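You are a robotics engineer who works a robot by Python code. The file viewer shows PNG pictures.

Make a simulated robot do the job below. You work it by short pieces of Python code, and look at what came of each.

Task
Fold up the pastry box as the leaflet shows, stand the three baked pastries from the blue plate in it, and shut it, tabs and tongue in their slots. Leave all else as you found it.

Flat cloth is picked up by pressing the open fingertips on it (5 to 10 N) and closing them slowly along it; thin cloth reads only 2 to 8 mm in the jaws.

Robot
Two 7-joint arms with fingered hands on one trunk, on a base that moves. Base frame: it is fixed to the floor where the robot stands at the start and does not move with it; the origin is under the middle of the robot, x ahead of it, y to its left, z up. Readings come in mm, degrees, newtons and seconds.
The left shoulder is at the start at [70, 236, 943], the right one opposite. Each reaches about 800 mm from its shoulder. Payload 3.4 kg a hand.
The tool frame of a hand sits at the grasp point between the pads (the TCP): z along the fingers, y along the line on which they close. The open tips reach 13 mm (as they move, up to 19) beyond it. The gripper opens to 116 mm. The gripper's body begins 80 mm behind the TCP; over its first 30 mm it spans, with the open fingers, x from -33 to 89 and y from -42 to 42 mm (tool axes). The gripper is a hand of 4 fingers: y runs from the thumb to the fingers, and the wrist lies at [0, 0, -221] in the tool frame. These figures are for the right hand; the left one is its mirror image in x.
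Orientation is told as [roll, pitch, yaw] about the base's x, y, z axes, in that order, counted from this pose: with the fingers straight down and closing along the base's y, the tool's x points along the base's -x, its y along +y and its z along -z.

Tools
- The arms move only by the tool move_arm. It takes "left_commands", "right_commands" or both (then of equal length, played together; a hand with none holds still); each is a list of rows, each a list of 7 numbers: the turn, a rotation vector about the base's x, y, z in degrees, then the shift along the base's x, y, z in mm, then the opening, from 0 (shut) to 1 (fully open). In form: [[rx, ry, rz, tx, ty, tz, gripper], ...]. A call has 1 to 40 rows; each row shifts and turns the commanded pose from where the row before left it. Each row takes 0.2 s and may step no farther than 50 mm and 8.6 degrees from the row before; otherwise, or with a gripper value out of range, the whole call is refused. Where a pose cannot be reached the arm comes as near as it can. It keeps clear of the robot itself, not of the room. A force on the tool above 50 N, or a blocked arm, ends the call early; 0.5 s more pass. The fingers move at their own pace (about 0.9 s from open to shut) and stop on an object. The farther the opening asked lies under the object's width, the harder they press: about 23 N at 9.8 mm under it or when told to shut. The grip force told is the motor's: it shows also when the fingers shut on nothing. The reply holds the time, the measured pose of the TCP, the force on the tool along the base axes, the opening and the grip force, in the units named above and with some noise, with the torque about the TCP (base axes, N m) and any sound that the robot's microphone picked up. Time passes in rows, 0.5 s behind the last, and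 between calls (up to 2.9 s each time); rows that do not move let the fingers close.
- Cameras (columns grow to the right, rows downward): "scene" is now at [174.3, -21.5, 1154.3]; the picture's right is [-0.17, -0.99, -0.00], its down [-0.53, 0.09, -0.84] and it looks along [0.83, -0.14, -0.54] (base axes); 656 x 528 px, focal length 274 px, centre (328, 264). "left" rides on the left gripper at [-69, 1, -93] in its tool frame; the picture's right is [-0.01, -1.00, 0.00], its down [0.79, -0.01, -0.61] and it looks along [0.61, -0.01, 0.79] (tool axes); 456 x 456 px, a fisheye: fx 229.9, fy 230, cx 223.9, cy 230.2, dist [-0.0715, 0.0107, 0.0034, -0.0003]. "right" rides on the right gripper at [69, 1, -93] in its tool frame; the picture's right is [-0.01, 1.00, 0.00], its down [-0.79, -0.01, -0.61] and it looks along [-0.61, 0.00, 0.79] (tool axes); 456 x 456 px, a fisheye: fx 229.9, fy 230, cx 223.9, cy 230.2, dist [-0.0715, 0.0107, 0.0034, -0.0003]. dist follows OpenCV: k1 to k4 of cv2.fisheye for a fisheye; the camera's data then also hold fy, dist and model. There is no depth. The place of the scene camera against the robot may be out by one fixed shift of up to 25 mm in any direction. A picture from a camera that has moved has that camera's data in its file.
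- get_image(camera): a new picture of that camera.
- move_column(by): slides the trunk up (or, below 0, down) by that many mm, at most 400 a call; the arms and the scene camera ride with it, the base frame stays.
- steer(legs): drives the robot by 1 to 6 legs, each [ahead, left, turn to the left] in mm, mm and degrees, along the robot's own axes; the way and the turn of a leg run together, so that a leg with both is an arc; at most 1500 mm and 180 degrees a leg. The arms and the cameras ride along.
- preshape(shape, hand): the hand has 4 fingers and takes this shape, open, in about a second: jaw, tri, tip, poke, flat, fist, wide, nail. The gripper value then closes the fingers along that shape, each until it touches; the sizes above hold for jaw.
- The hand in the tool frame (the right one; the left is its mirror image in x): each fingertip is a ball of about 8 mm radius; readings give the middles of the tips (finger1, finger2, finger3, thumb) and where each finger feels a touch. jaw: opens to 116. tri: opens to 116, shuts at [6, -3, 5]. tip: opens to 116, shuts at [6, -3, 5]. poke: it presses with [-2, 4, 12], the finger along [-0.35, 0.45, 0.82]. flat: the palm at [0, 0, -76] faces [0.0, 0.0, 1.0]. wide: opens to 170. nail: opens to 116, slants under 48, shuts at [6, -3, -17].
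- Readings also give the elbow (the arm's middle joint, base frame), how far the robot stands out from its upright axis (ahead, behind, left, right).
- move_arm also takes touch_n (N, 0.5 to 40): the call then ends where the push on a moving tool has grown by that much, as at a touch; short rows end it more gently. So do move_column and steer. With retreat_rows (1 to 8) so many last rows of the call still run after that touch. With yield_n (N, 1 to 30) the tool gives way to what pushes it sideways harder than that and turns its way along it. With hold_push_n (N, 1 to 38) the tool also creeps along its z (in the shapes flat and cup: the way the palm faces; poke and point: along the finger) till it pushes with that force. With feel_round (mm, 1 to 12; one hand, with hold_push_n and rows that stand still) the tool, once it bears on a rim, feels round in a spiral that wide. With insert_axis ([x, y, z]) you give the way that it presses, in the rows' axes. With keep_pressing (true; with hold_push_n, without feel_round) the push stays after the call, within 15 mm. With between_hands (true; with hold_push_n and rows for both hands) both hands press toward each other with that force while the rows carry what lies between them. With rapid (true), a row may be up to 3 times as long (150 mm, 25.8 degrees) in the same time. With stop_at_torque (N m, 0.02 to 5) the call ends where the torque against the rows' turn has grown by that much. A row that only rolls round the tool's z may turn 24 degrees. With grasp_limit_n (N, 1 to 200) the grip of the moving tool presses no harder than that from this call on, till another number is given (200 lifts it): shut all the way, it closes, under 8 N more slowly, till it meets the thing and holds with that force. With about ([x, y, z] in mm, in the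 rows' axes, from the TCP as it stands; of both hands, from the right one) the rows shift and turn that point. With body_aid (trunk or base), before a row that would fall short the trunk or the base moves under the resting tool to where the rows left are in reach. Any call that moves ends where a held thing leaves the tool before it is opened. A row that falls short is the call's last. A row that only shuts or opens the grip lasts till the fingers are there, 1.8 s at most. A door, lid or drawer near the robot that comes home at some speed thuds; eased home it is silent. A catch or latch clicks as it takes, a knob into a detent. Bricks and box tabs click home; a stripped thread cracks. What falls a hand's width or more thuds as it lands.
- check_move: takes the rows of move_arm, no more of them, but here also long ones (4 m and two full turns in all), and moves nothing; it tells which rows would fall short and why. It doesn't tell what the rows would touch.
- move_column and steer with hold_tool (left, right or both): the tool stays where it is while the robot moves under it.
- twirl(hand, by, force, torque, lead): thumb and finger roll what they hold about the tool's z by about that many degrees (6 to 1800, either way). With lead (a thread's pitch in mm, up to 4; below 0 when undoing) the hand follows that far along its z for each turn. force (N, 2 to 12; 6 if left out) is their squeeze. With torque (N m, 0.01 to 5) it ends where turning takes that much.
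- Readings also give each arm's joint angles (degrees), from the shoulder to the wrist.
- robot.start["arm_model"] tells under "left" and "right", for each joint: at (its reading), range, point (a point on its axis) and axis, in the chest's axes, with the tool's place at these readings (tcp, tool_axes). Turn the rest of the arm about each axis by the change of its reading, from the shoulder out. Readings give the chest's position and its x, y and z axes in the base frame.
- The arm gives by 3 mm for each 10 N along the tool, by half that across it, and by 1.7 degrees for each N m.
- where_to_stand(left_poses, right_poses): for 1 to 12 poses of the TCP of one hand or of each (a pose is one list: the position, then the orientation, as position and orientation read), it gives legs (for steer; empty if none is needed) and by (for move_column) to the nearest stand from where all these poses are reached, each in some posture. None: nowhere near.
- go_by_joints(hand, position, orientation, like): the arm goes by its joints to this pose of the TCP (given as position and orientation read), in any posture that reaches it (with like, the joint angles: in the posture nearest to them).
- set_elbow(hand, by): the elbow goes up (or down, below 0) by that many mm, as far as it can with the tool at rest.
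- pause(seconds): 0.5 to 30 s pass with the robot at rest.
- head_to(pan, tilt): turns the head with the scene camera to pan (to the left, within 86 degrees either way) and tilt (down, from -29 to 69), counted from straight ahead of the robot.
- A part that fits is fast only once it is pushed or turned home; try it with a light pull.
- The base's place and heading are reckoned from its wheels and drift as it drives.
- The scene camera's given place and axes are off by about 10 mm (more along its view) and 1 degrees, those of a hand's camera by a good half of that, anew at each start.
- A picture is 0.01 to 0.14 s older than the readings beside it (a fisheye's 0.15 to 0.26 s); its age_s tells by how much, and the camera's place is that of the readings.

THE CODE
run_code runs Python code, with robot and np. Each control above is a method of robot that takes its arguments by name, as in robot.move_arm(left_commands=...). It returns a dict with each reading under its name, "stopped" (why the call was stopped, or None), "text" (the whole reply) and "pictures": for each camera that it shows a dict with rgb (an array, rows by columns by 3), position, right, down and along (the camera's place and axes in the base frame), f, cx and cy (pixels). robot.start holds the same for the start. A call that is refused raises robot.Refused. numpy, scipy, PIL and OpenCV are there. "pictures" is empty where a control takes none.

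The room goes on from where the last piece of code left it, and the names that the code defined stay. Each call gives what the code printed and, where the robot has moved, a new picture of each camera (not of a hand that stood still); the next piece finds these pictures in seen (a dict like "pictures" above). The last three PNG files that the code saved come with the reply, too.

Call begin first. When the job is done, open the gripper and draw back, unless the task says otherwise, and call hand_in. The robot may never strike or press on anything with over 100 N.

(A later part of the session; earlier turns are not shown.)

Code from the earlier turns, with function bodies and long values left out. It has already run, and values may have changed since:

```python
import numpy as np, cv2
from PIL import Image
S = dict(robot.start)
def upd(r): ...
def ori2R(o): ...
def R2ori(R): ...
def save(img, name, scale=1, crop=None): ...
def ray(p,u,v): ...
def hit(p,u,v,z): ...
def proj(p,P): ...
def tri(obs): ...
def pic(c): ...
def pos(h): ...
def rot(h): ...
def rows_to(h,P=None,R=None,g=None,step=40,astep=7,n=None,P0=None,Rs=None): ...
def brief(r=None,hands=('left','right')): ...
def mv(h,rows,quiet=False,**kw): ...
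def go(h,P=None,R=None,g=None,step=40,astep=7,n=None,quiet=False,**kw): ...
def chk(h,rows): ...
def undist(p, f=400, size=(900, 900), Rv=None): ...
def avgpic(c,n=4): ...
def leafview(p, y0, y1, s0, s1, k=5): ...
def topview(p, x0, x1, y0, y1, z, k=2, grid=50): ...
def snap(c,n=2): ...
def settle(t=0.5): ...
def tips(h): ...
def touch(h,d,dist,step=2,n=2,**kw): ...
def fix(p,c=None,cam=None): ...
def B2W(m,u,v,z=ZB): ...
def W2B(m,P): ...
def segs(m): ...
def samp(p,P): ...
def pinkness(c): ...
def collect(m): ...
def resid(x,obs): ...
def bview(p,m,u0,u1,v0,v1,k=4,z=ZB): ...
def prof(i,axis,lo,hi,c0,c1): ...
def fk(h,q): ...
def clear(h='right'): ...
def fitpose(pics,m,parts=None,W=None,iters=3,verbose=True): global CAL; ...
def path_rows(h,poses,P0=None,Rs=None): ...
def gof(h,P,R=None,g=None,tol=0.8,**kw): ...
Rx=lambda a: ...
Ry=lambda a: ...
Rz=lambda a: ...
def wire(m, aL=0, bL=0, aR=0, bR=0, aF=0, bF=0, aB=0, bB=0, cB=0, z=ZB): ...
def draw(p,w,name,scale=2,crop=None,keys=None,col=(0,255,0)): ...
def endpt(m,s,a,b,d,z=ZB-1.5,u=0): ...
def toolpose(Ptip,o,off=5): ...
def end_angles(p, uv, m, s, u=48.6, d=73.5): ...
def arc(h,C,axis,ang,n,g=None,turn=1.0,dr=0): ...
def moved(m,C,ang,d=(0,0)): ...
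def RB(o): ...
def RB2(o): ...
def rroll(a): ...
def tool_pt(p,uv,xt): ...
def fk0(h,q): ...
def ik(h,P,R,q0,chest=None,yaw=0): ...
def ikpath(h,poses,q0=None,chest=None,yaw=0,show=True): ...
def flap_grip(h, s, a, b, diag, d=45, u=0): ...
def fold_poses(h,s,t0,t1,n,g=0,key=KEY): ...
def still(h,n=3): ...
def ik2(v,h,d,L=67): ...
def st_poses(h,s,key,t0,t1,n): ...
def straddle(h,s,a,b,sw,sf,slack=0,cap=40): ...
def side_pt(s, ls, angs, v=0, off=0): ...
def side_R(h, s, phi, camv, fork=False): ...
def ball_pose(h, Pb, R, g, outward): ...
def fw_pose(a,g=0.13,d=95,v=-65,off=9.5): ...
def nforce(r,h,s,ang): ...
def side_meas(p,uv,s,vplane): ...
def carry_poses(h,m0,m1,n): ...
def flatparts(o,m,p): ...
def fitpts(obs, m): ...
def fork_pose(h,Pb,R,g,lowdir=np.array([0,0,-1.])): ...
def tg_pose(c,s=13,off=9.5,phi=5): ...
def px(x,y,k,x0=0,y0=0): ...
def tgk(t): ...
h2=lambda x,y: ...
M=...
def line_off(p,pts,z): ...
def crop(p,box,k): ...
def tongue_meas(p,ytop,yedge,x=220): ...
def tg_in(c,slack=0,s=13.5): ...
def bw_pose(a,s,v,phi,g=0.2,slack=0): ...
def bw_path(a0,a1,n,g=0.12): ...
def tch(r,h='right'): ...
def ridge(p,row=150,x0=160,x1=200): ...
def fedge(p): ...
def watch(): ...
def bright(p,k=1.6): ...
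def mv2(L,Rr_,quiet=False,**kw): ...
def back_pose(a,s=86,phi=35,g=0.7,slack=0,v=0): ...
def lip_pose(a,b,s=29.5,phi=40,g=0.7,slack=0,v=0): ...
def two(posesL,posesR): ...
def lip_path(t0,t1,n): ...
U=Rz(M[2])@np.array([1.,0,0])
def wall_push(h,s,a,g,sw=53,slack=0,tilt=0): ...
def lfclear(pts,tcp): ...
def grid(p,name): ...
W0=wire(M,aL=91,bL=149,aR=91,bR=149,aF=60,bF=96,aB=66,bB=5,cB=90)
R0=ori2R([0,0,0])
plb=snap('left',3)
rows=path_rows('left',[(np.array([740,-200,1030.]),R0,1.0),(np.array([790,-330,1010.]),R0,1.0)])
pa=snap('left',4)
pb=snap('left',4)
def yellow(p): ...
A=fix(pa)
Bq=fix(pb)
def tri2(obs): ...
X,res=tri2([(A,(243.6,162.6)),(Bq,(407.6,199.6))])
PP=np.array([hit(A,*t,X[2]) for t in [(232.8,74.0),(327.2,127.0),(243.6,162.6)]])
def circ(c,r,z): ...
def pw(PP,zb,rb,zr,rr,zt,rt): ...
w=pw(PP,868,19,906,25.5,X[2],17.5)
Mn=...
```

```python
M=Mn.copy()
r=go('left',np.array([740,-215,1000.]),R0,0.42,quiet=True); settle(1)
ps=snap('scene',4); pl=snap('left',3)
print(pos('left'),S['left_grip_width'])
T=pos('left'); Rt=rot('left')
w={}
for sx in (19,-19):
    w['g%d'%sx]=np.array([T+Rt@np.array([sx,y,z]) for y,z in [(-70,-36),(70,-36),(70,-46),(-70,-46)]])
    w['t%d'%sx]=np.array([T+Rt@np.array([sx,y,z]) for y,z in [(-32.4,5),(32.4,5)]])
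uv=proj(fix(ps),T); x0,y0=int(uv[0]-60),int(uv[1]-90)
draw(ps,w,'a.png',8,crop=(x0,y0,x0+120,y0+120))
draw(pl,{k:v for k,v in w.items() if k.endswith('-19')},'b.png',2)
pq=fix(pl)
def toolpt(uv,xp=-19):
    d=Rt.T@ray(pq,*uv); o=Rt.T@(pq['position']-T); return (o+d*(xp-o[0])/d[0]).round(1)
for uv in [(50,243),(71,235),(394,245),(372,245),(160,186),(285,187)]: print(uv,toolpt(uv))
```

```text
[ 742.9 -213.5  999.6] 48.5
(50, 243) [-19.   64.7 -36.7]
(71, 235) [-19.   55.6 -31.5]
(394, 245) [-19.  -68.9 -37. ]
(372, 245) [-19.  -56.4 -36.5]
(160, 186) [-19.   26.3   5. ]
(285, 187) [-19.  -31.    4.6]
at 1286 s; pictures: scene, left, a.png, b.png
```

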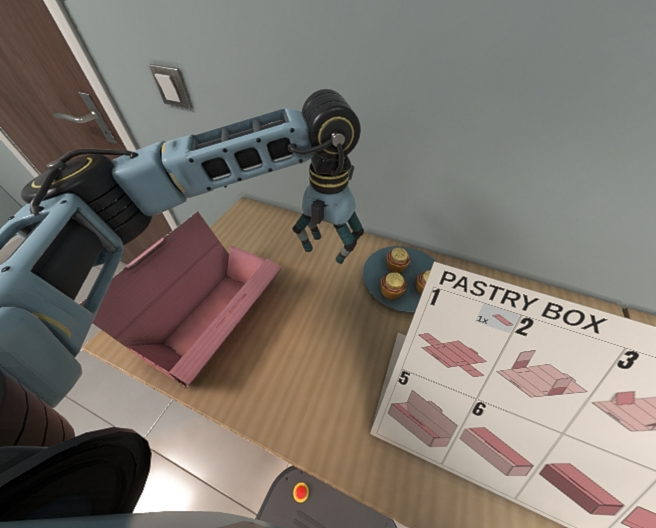

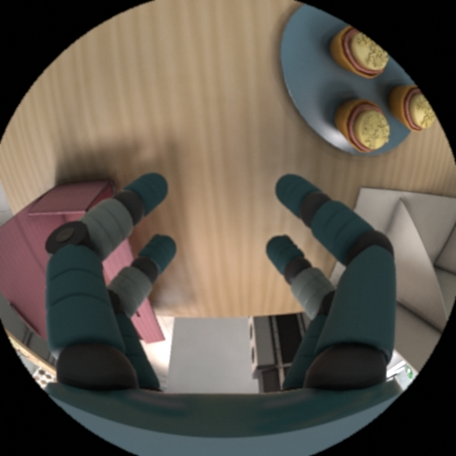

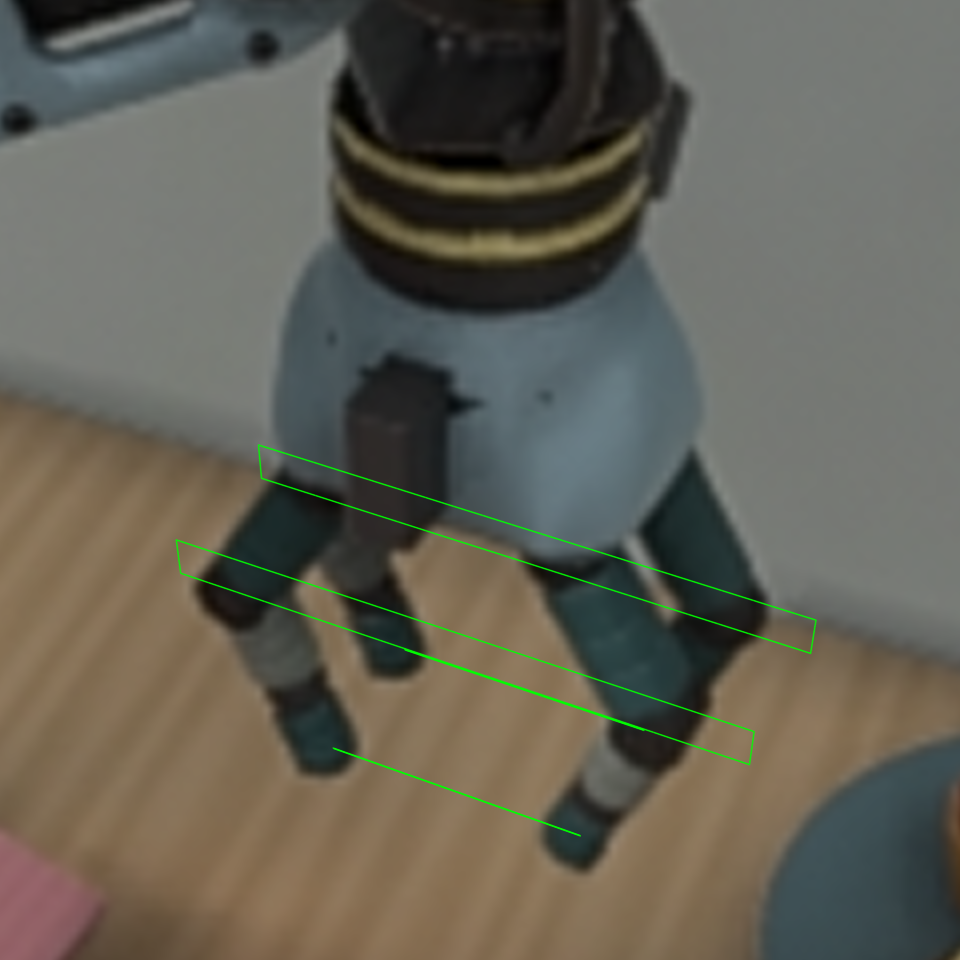

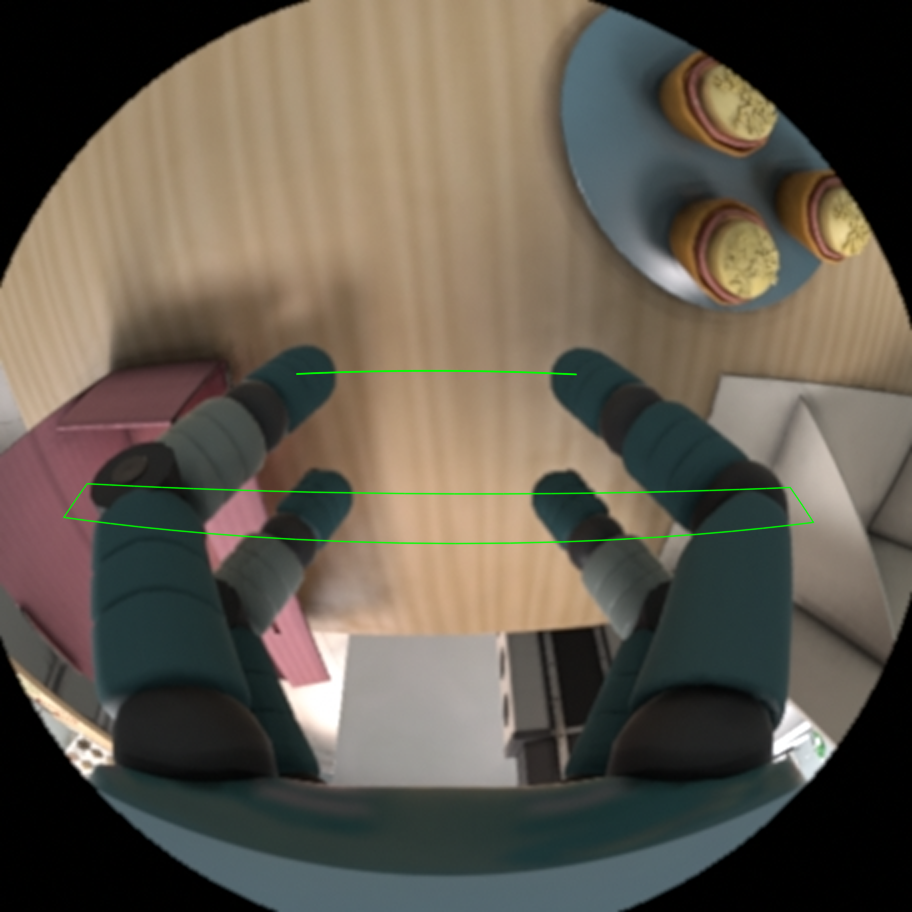

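```python
def hover(i,yaw,z=945):
    R=ori2R([0,0,yaw]); P=np.r_[PP[i,:2],z]
    rows=path_rows('left',[(np.r_[P[:2],985],R,0.48)]); c=robot.check_move(left_commands=[[float(x) for x in q] for q in rows]); print(c['text'].split('\n')[0])
    r=mv('left',rows,quiet=True); r=gof('left',P,R,0.48,step=15); clear('left')
    p=snap('left',3); draw(p,pw(PP[i:i+1],868.5,18,905,27.5,917.4,18.5),'a.png',3,crop=(90,60,360,330)); return p
ph=hover(2,-26)
```

```text
every row is in reach
L p [ 789.3 -349.   944.9] o [  0.   -0.1 -26.3] F [ 0.2  0.9 -0.8] w 55.0 gf 0.1
left axis dist to leaflet (upper, fore, hand) [275. 129. 137.] elbow [591.1, -117.2, 1149.4] q [79.2, 19.3, -79.2, 75.4, -101.8, 94.0, -61.4]
at 1290 s; pictures: scene, left, a.png
```

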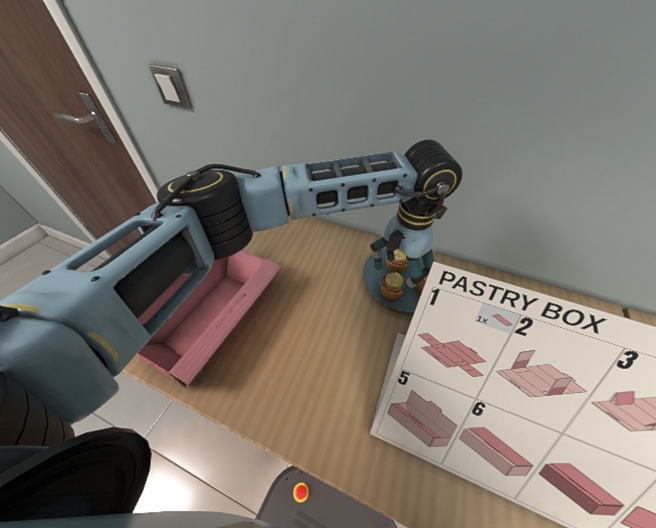

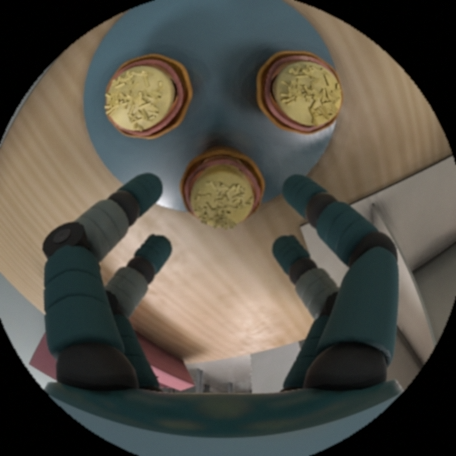

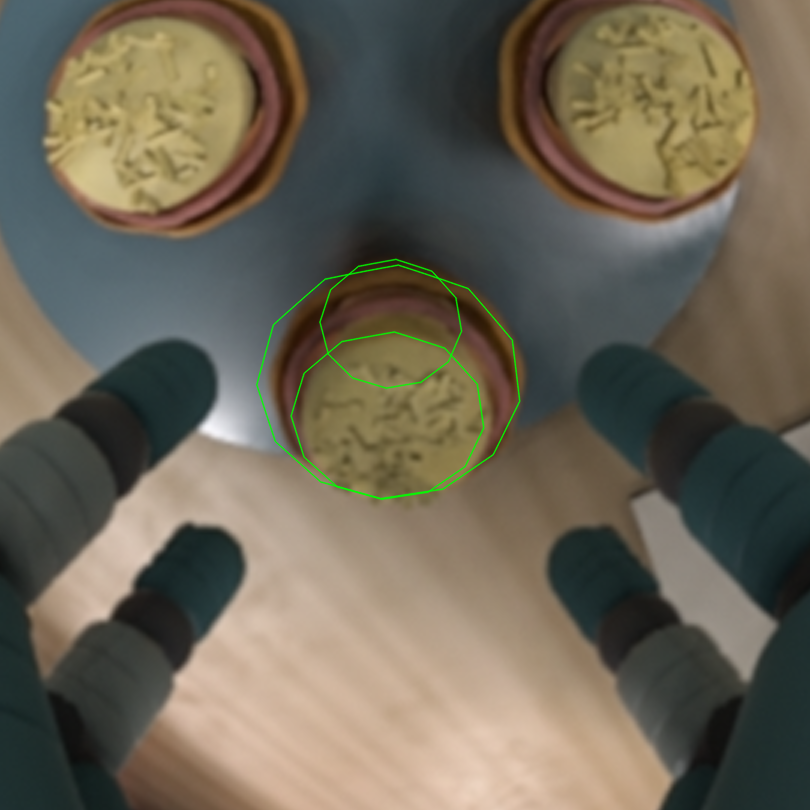

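```python
def pick():
    r=go('left',np.r_[pos('left')[:2],900.5],step=5,touch_n=2.0)
    if r['stopped']: return r
    settle(0.5); p0=snap('left',2)
    r=mv('left',[[0,0,0,0,0,0,x] for x in (0.42,0.36,0.3,0.22,0.15,0.1)]+[[0,0,0,0,0,0,0.1]]*4,grasp_limit_n=4); print(r.get('heard'))
    p1=snap('left',2)
    if tch(r,'left').count('x')>=3:
        r=mv('left',[[0,0,0,0,0,3,0.1]]*3+[[0,0,0,0,0,8,0.1]]*2+[[0,0,0,0,0,0,0.1]]*4); print(r.get('heard'))
    p2=snap('left',2)
    Image.fromarray(np.hstack([crop(p,(110,90,340,320),2) for p in (p0,p1,p2)])).save('a.png'); return r
r=pick()
```

```text
L p [ 791.1 -346.7  900. ] o [  0.1  -0.1 -26.2] F [0.3 0.6 0. ] w 55.0 gf 0.0
L p [ 791.1 -346.8  900. ] o [  0.1  -0.1 -26.2] F [-0.9 -0.3 -0.2] w 38.2 gf 4.4
  | left_mean force: [0.1, -0.11, -0.07]
  | left_touch: [[-14.3, 16.4, 2.3], [16.4, 18.5, 3.2], [14.9, -21.7, 3.0], [-13.3, -20.5, 2.1]]
  | right_mean force: [-0.05, 0.11, 0.01]
None
L p [ 790.1 -349.4  923.6] o [  0.1  -0.1 -26.2] F [-0.5 -0.5 -0.8] w 37.5 gf 4.0
  | left_mean force: [-0.26, 0.36, -0.22]
  | left_touch: [[-14.2, 16.7, 1.6], [16.7, 19.3, 2.9], [14.8, -21.2, 2.6], [-14.4, -20.5, 1.9]]
  | right_mean force: [0.08, -0.01, -0.26]
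None
at 1298 s; pictures: scene, left, a.png
```

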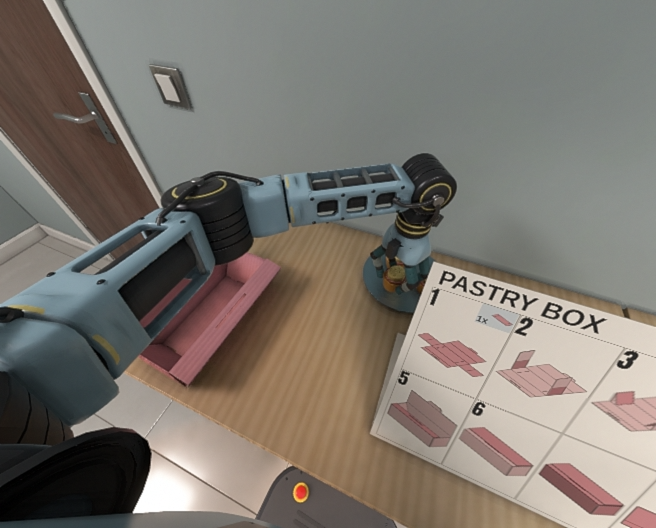

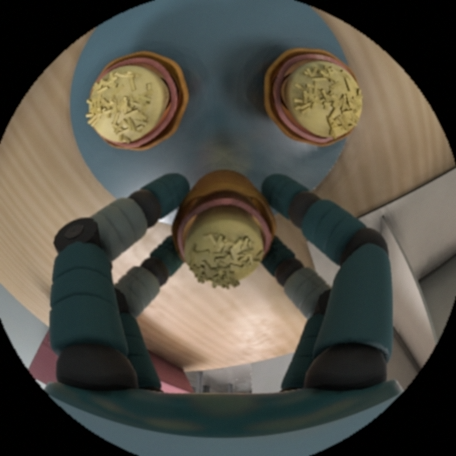

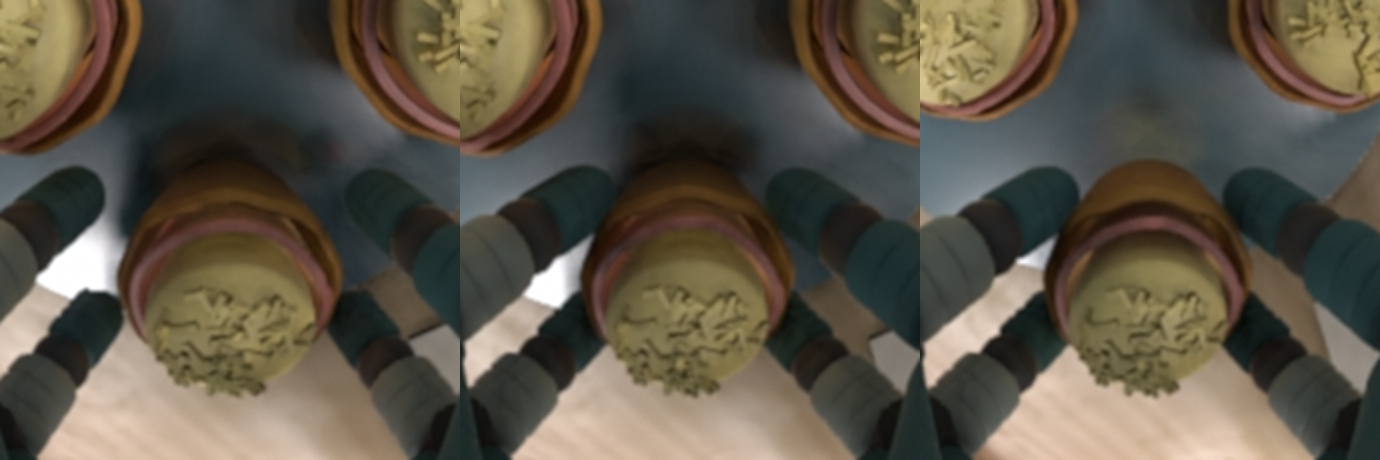

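```python
def carry(v,u=14.5):
    R=ori2R([0,0,M[2]-90]); P=B2W(M,u,v,985)
    poses=[(np.r_[pos('left')[:2],990],rot('left'),0.1),(np.array([700,-190,1005.]),R,0.1),(np.r_[P[:2],1000]-U*12,R,0.1)]
    rows=[]; p0,r0=pos('left'),rot('left')
    for Pq,Rq,g in poses: rows+=rows_to('left',Pq,Rq,g,step=28,astep=6,P0=p0,Rs=r0); p0,r0=Pq,Rq
    c=robot.check_move(left_commands=[[float(x) for x in q] for q in rows]); print(c['text'].split('\n')[0],len(rows))
    r=mv('left',rows,quiet=True); print(r['stopped'],r.get('heard'))
    r=gof('left',np.r_[P[:2],950],R,0.1,step=10)
    pl=snap('left',3); ps=snap('scene',2)
    W0=wire(M,aL=91,bL=149,aR=91,bR=149,aF=60,bF=96,aB=66,bB=5,cB=90)
    draw(pl,W0,'a.png',2); draw(bright(ps,1.3),None,'b.png',3,crop=(60,120,340,400))
    return r
U=Rz(M[2])@np.array([1.,0,0]); V=Rz(M[2])@np.array([0,1.,0])
r=carry(-62)
```

```text
every row is in reach 17
None None
L p [637.9 -21.5 949.2] o [ 0.  -0.1 -0.7] F [ 0.4 -0.6 -0.2] w 37.1 gf 4.0
  | left_touch: [[-14.3, 16.3, 1.9], [15.8, 18.7, 3.4], [15.2, -21.0, 3.5], [-15.2, -18.5, 1.8]]
at 1305 s; pictures: scene, left, a.png, b.png
```

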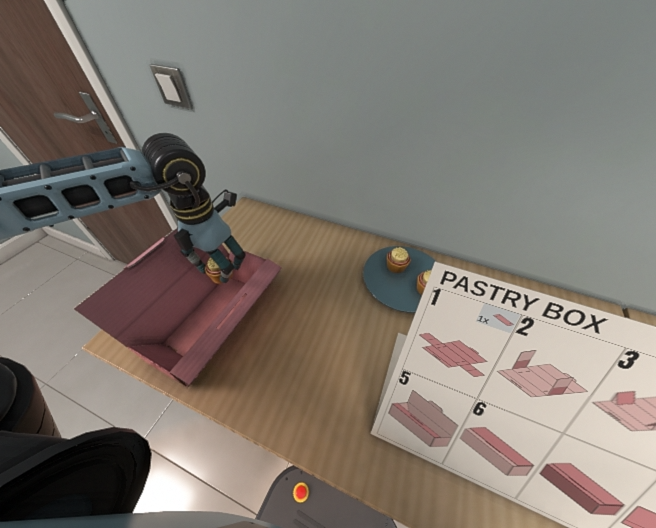

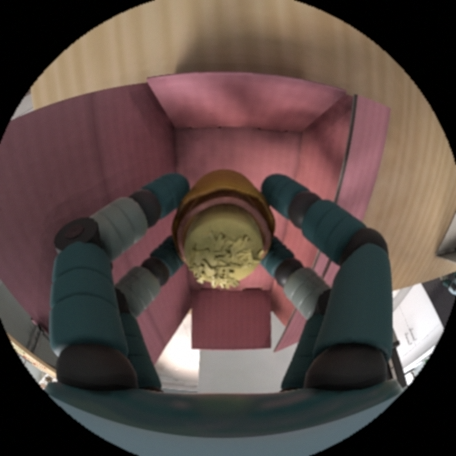

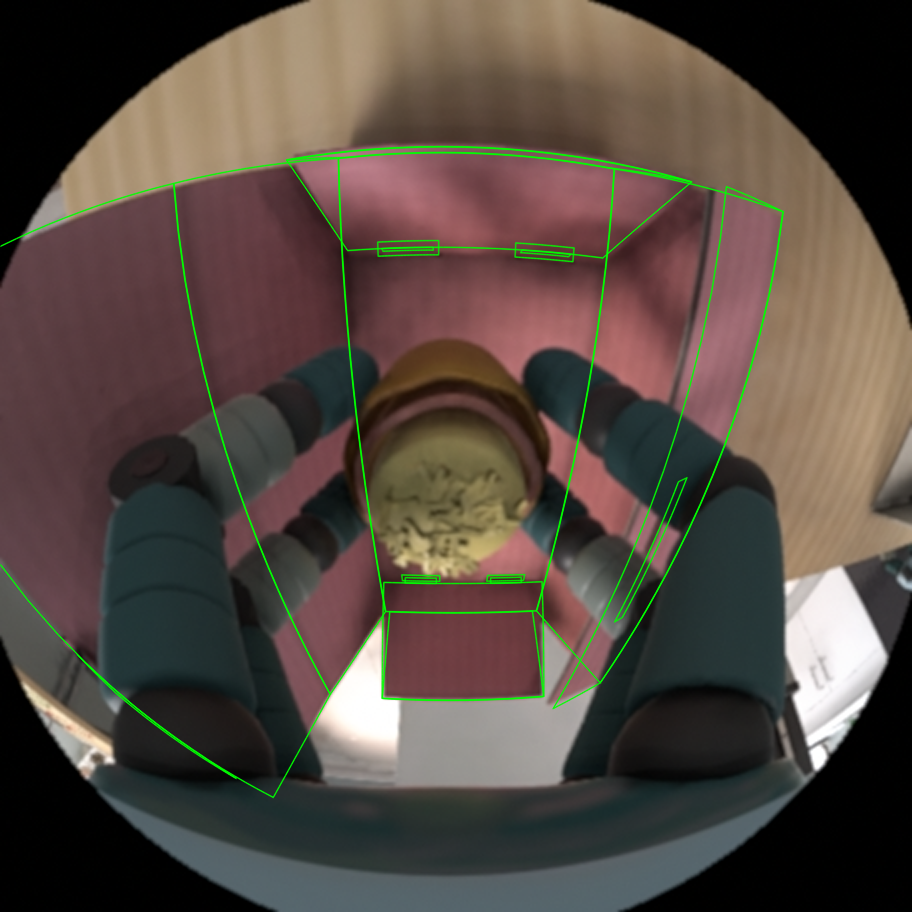

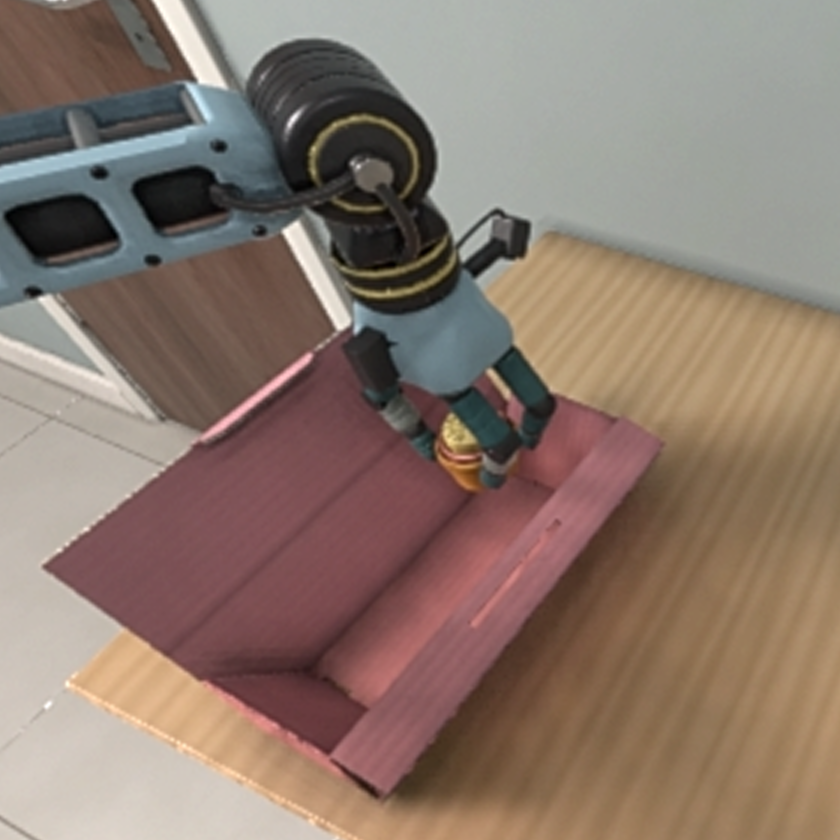

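```python
def place(v,u=18.0):
    P=B2W(M,u,v,950); R=ori2R([0,0,M[2]-90])
    r=gof('left',np.r_[P[:2],935],R,0.1,step=6)
    r=go('left',np.r_[P[:2],902],R,0.1,step=3,touch_n=2)
    if r['stopped']: return r
    settle(0.5); r=go('left',np.r_[P[:2],pos('left')[2]],R,0.1,n=1,quiet=True); r=settle(0.6); print(pos('left'),r['left_mean force'])
    r=touch('left',[0,0,-1],12,step=0.6,n=1.2)
    r=settle(0.6); print(pos('left'),r['left_mean force'])
    return r
r=place(-62)
pl=snap('left',3); ps=snap('scene',2)
W0=wire(M,aL=91,bL=149,aR=91,bR=149,aF=61,bF=96,aB=66,bB=5,cB=90)
draw(bright(pl,1.3),W0,'a.png',2); draw(bright(ps,1.3),None,'b.png',3,crop=(60,120,340,400))
```

```text
L p [637.3 -16.8 934. ] o [ 0.  -0.1 -0.7] F [ 0.7 -0.5 -0.5] w 37.1 gf 3.8
  | left_touch: [[-13.2, 16.0, 2.3], [16.4, 18.9, 3.3], [14.8, -20.5, 2.7], [-14.7, -18.6, 2.2]]
L p [636.7 -16.2 900.9] o [ 0.   0.  -0.7] F [-0.3  0.  -0.6] w 37.1 gf 4.0
  | left_touch: [[-14.4, 16.3, 1.9], [15.9, 18.9, 3.0], [15.0, -21.4, 3.7], [-14.9, -19.4, 1.5]]
[635.8 -16.6 902. ] [-0.13, -0.19, -0.46]
L p [637.3 -16.1 890.5] o [ 0.2  0.7 -0.7] F [-0.5  0.6  0.4] w 37.0 gf 3.9
  | left_touch: [[-14.0, 16.1, 2.2], [16.3, 18.3, 2.2], [14.8, -20.5, 3.0], -]
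[637.3 -16.2 890.5] [-0.13, 0.07, -0.09]
at 1317 s; pictures: scene, left, a.png, b.png
```

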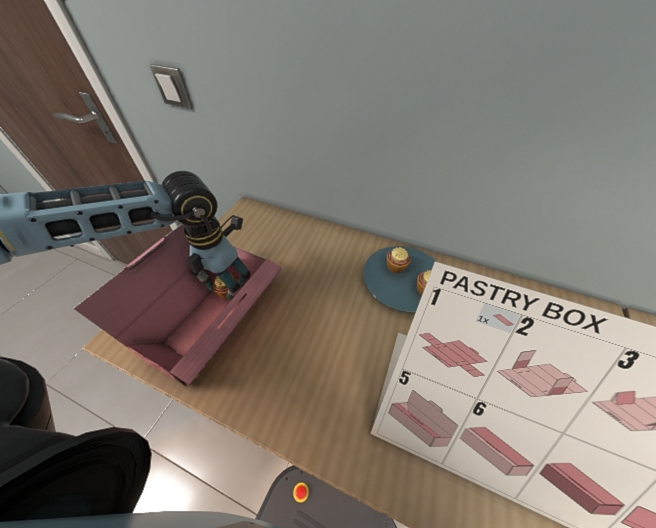

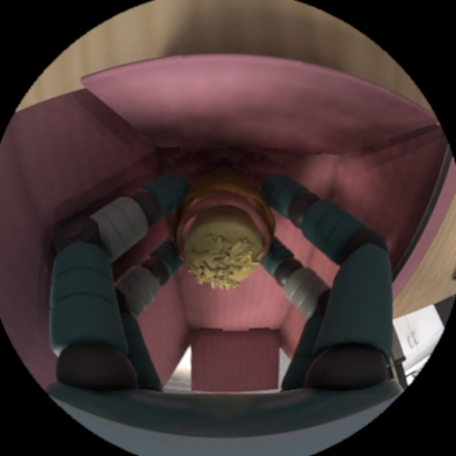

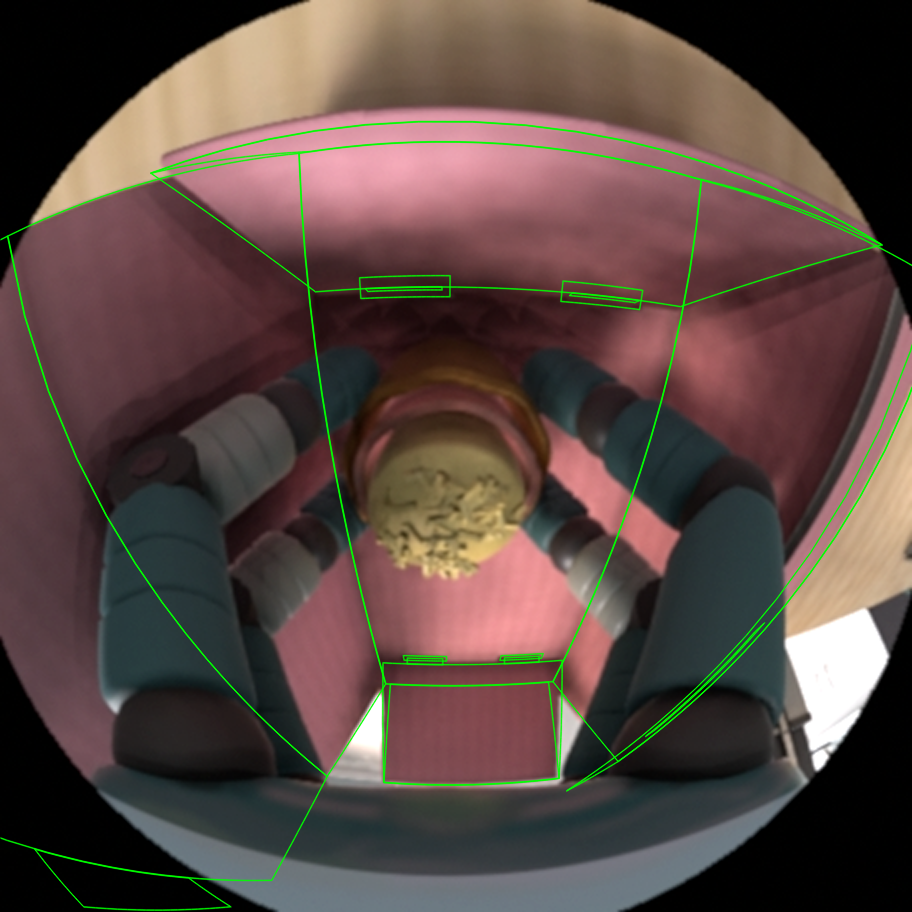

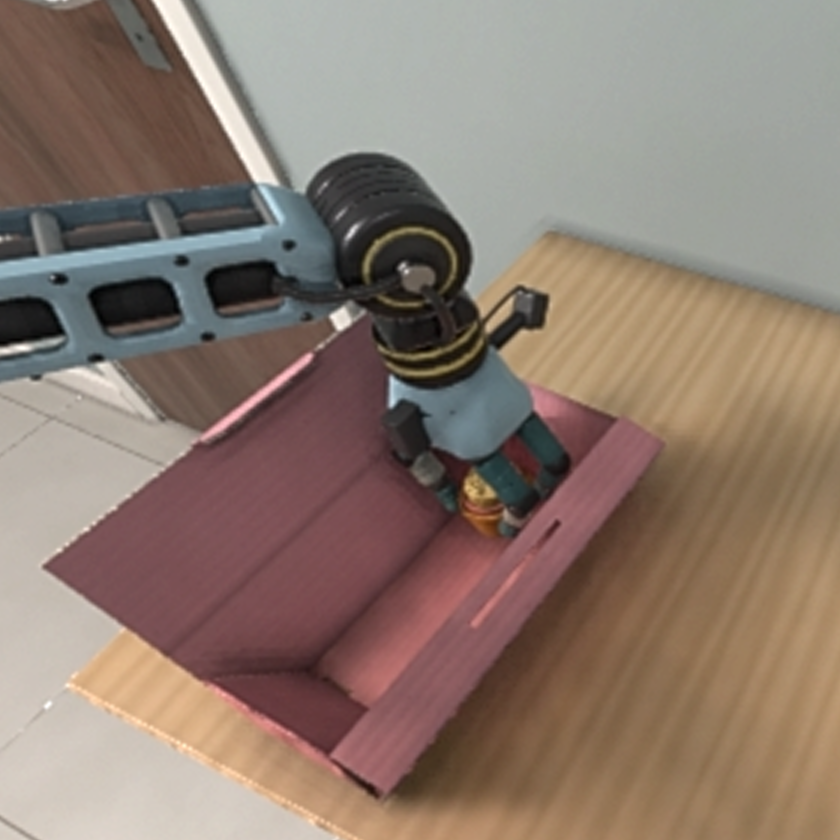

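```python
def seat(nmax=8,dz=0.7,f=0.5):
    for i in range(nmax):
        r=mv('left',[[0,0,0,0,0,-dz,0.1]]+[[0,0,0,0,0,0,0.1]]*4,quiet=True)
        print(i,pos('left'),r['left_mean force'],tch(r,'left'),S['left_grip_width'],r.get('heard'))
        if r['left_mean force'][2]>f: return True
    return False
ok=seat(5)
pl2=snap('left',3)
Image.fromarray(np.hstack([crop(bright(p,1.5),(140,130,310,310),3) for p in (pl,pl2)])).save('a.png')
```

```text
0 [637.3 -16.2 890.5] [-0.21, 0.05, 0.28] xxx- 37.0 None
1 [636.9 -17.5 888.4] [-0.19, 0.21, 0.77] xxx- 37.0 None
at 1319 s; pictures: scene, a.png
```

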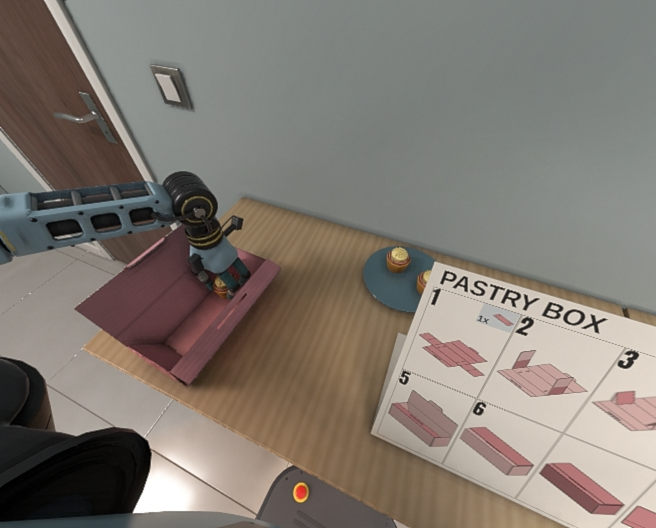

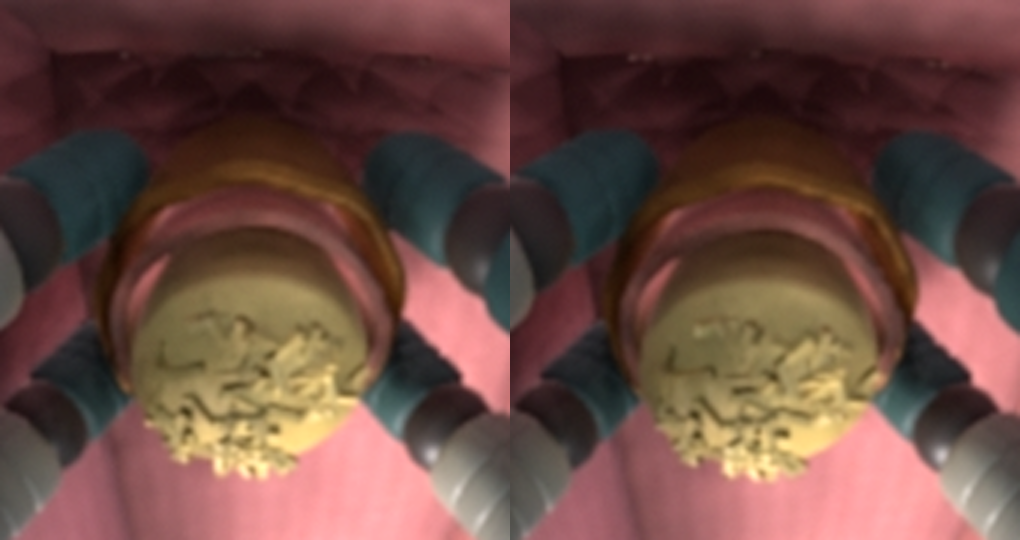

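```python
def release():
    r=mv('left',[[0,0,0,0,0,0,x] for x in (0.3,0.35,0.39,0.43)]+[[0,0,0,0,0,0,0.43]]*3,quiet=True); print(tch(r,'left'),S['left_grip_width'],r['left_mean force'],r.get('heard'))
    r=mv('left',[[0,0,0,0,0,4,0.43]]*12,touch_n=2.5)
    if r['stopped']: return r
    r=go('left',np.r_[pos('left')[:2],1010]-U*10,step=15,quiet=True); print(r.get('heard'))
    settle(0.6)
    pl=snap('left',3); ps=snap('scene',2)
    W0=wire(M,aL=91,bL=149,aR=91,bR=149,aF=61,bF=96,aB=66,bB=5,cB=90)
    draw(bright(pl,1.2),W0,'a.png',2); draw(bright(ps,1.3),None,'b.png',3,crop=(60,120,340,400))
    return r
r=release()
```

```text
---- 49.5 [-0.29, 0.23, 0.35] None
L p [636.9 -16.9 937.4] o [ 0.2  0.7 -0.7] F [ 0.2 -0.1 -0.5] w 49.5 gf 0.1
None
at 1326 s; pictures: scene, left, a.png, b.png
```

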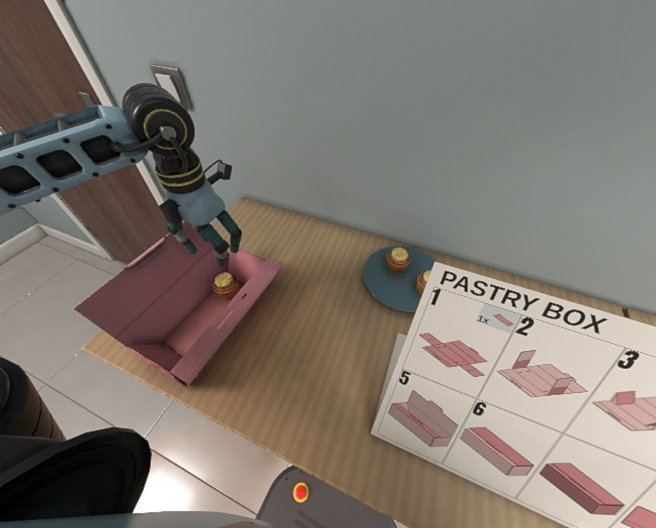

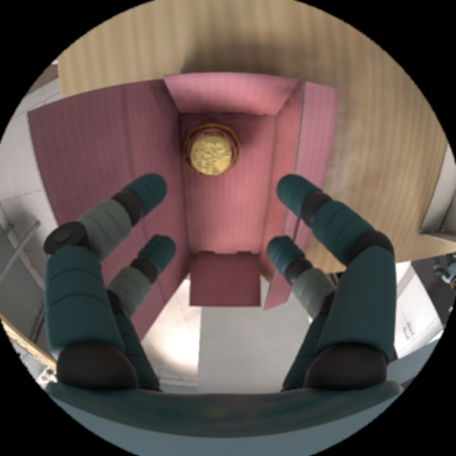

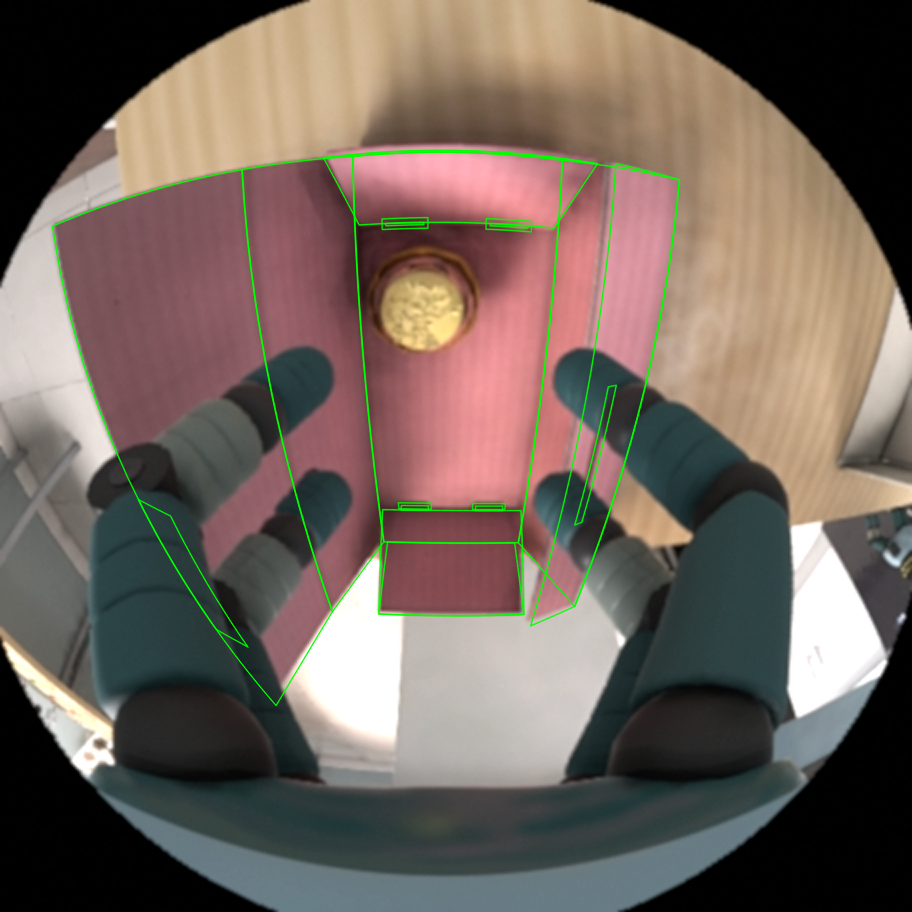

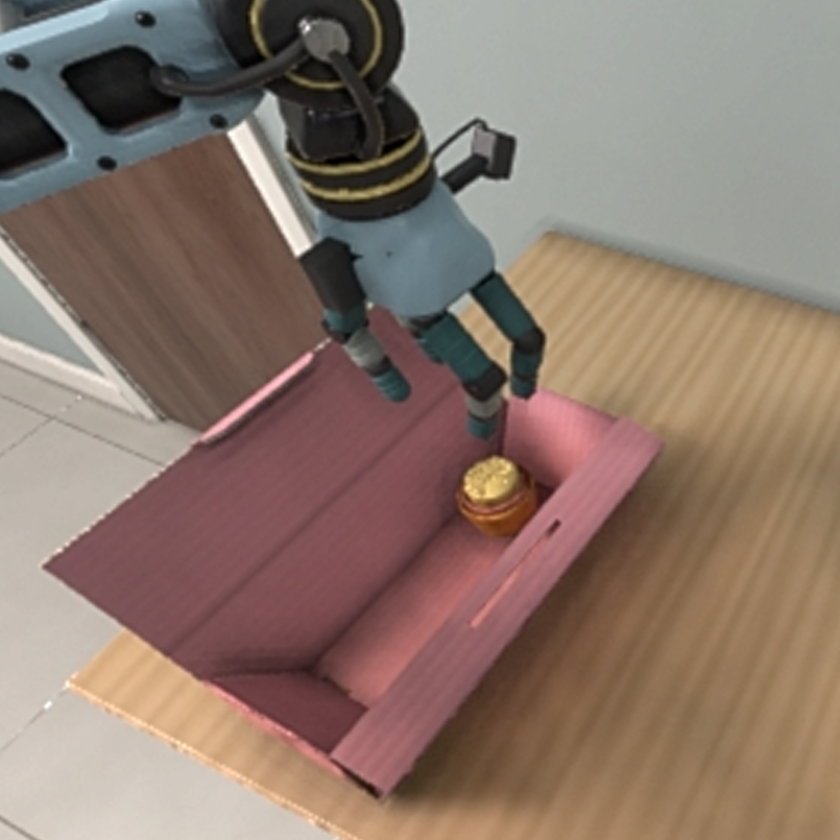

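```python
r=mv('left',path_rows('left',[(np.array([720,-180,1010.]),ori2R([0,0,35]),0.48)]),quiet=True)
ph=hover(0,72)
```

```text
every row is in reach
L p [ 863.7 -335.8  944.4] o [ 0.4  0.1 71.6] F [-0.5  0.3 -0.6] w 55.1 gf 0.1
left axis dist to leaflet (upper, fore, hand) [208. 149. 214.] elbow [598.4, -180.0, 1163.6] q [82.1, 5.1, -77.2, 41.4, -104.0, 92.2, 16.8]
at 1333 s; pictures: scene, left, a.png
```

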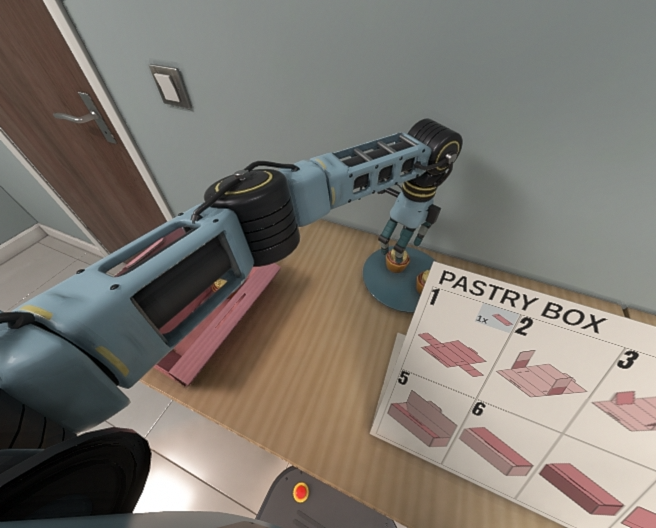

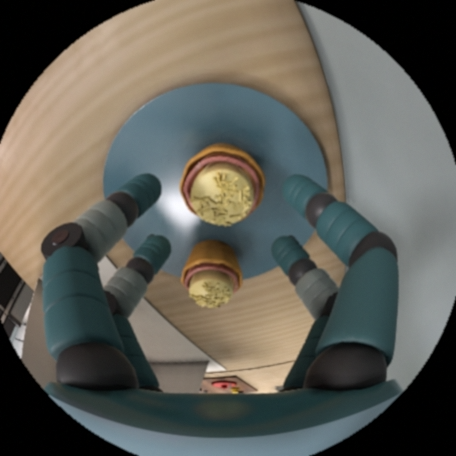

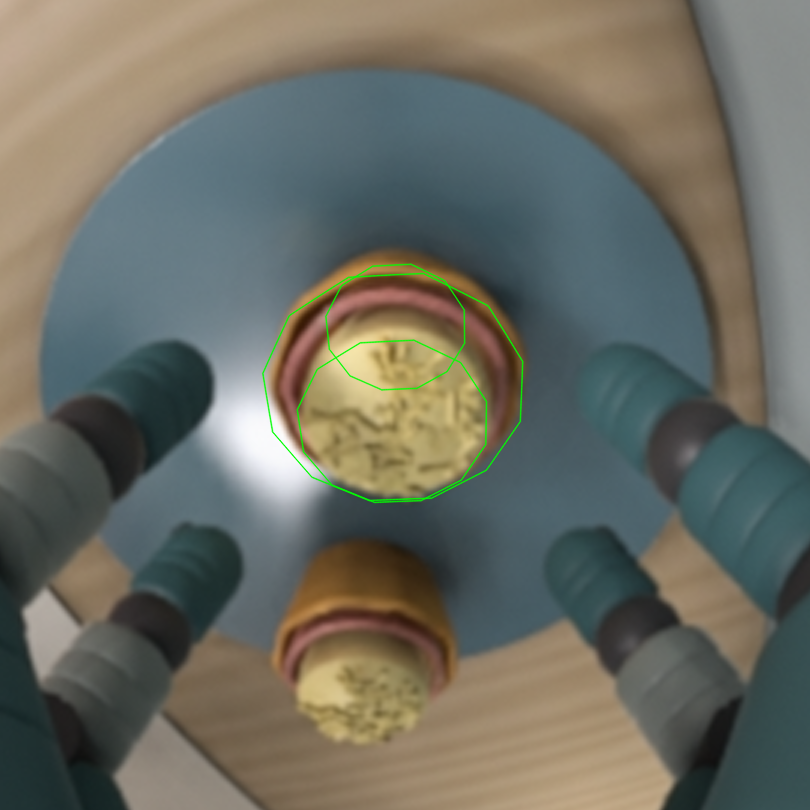

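```python
def pick(xy,z=900.5):
    R=rot('left'); yaw=R2ori(R)[2]; R=ori2R([0,0,yaw])
    r=gof('left',np.r_[xy,935],R,0.48)
    r=go('left',np.r_[xy,z],R,step=5,touch_n=2.0)
    if r['stopped']: return r
    settle(0.5); p0=snap('left',2)
    r=mv('left',[[0,0,0,0,0,0,x] for x in (0.42,0.36,0.3,0.22,0.15,0.1)]+[[0,0,0,0,0,0,0.1]]*4,grasp_limit_n=4); print(r.get('heard'))
    p1=snap('left',2)
    if tch(r,'left').count('x')>=3:
        r=mv('left',[[0,0,0,0,0,3,0.1]]*3+[[0,0,0,0,0,8,0.1]]*2+[[0,0,0,0,0,0,0.1]]*4); print(r.get('heard'))
    p2=snap('left',2)
    Image.fromarray(np.hstack([crop(p,(110,90,340,320),2) for p in (p0,p1,p2)])).save('a.png'); return r
r=pick(np.array([864.2,-334.5]))
```

```text
L p [ 866.3 -334.6  933.8] o [ 0.1 -0.3 71.6] F [ 0.7 -0.2 -0.4] w 55.1 gf 0.1
L p [ 863.6 -334.1  901.2] o [-0.1  0.  71.5] F [0.3 0.6 0.4] w 55.1 gf 0.1
L p [ 863.6 -334.1  901.1] o [-0.1  0.  71.6] F [0.5 0.4 0.8] w 37.7 gf 3.7
  STOPPED: stopped in row 6 (left hand): the held thing left the tool; the commanded pose is now the measured one
  | left_mean force: [-0.2, 0.12, -0.07]
  | left_touch: [[-14.9, 17.6, 3.0], [14.8, 19.2, 3.1], [15.7, -20.2, 3.3], -]
  | right_mean force: [-0.05, -0.1, 0.01]
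  | stopped in row 6 (left hand): the held thing left the tool; the commanded pose is now the measured one
None
L p [ 864.2 -333.7  927.9] o [-0.1  0.  71.6] F [ 0.   0.4 -0.8] w 37.4 gf 4.3
  | left_mean force: [-0.21, -0.02, -0.48]
  | left_touch: [[-15.2, 16.9, 2.3], [15.2, 19.6, 2.6], [14.8, -21.1, 2.8], -]
  | right_mean force: [0.05, 0.13, 0.09]
None
at 1343 s; pictures: scene, left, a.png
```

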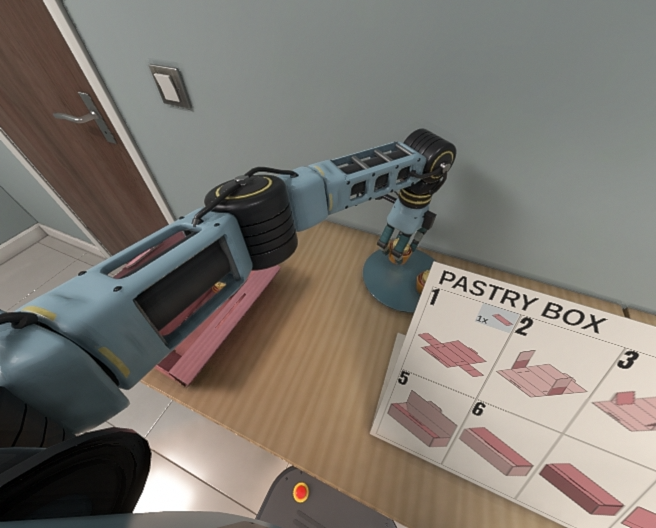

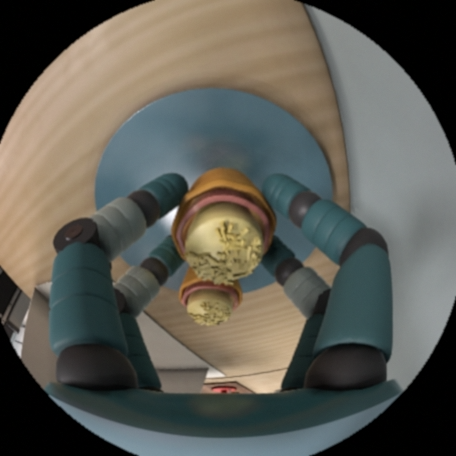

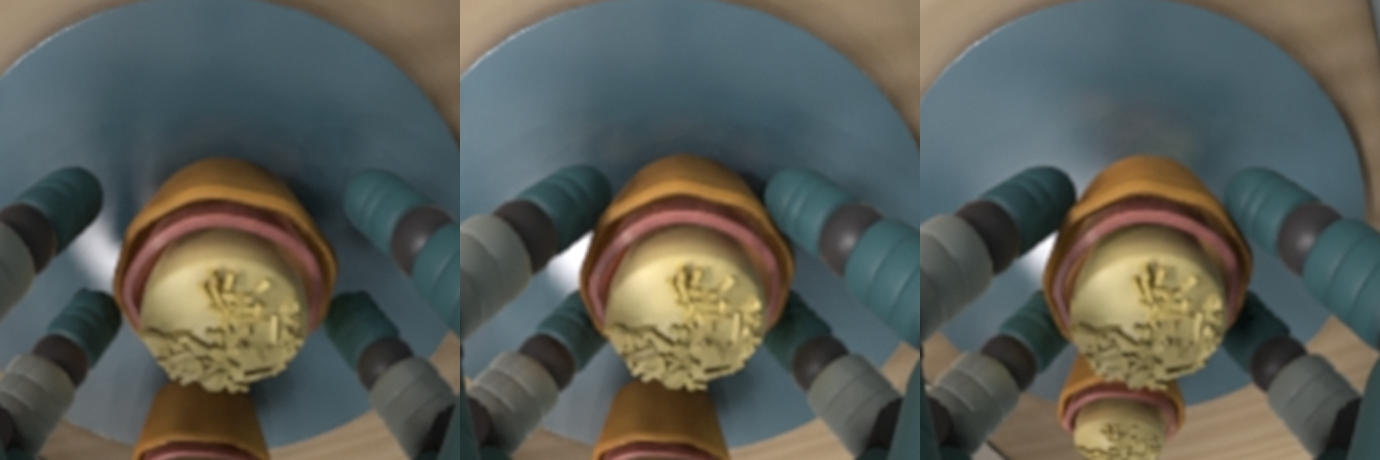

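```python
r=mv('left',[[0,0,0,0,0,0,0.1]]*5,grasp_limit_n=5)
r=carry(0,u=17)
```

```text
L p [ 864.2 -333.8  927.8] o [-0.1  0.  71.6] F [-0.1  0.1 -1.2] w 35.7 gf 5.2
  | left_mean force: [-0.19, 0.05, -0.81]
  | left_touch: [[-14.9, 16.0, 2.6], [14.5, 18.8, 2.6], [15.3, -20.3, 2.6], [-14.0, -18.8, 3.1]]
  | right_mean force: [-0.1, -0.06, 0.11]
every row is in reach 24
None None
L p [576.9 -17.3 950. ] o [-0.3 -0.5 -0.6] F [-0.2  0.7 -1.2] w 34.0 gf 3.8
  | left_touch: [[-15.0, 17.1, 3.2], [15.5, 17.9, 2.4], [15.4, -18.8, 3.8], [-14.2, -18.4, 2.7]]
at 1353 s; pictures: scene, left, a.png, b.png
```

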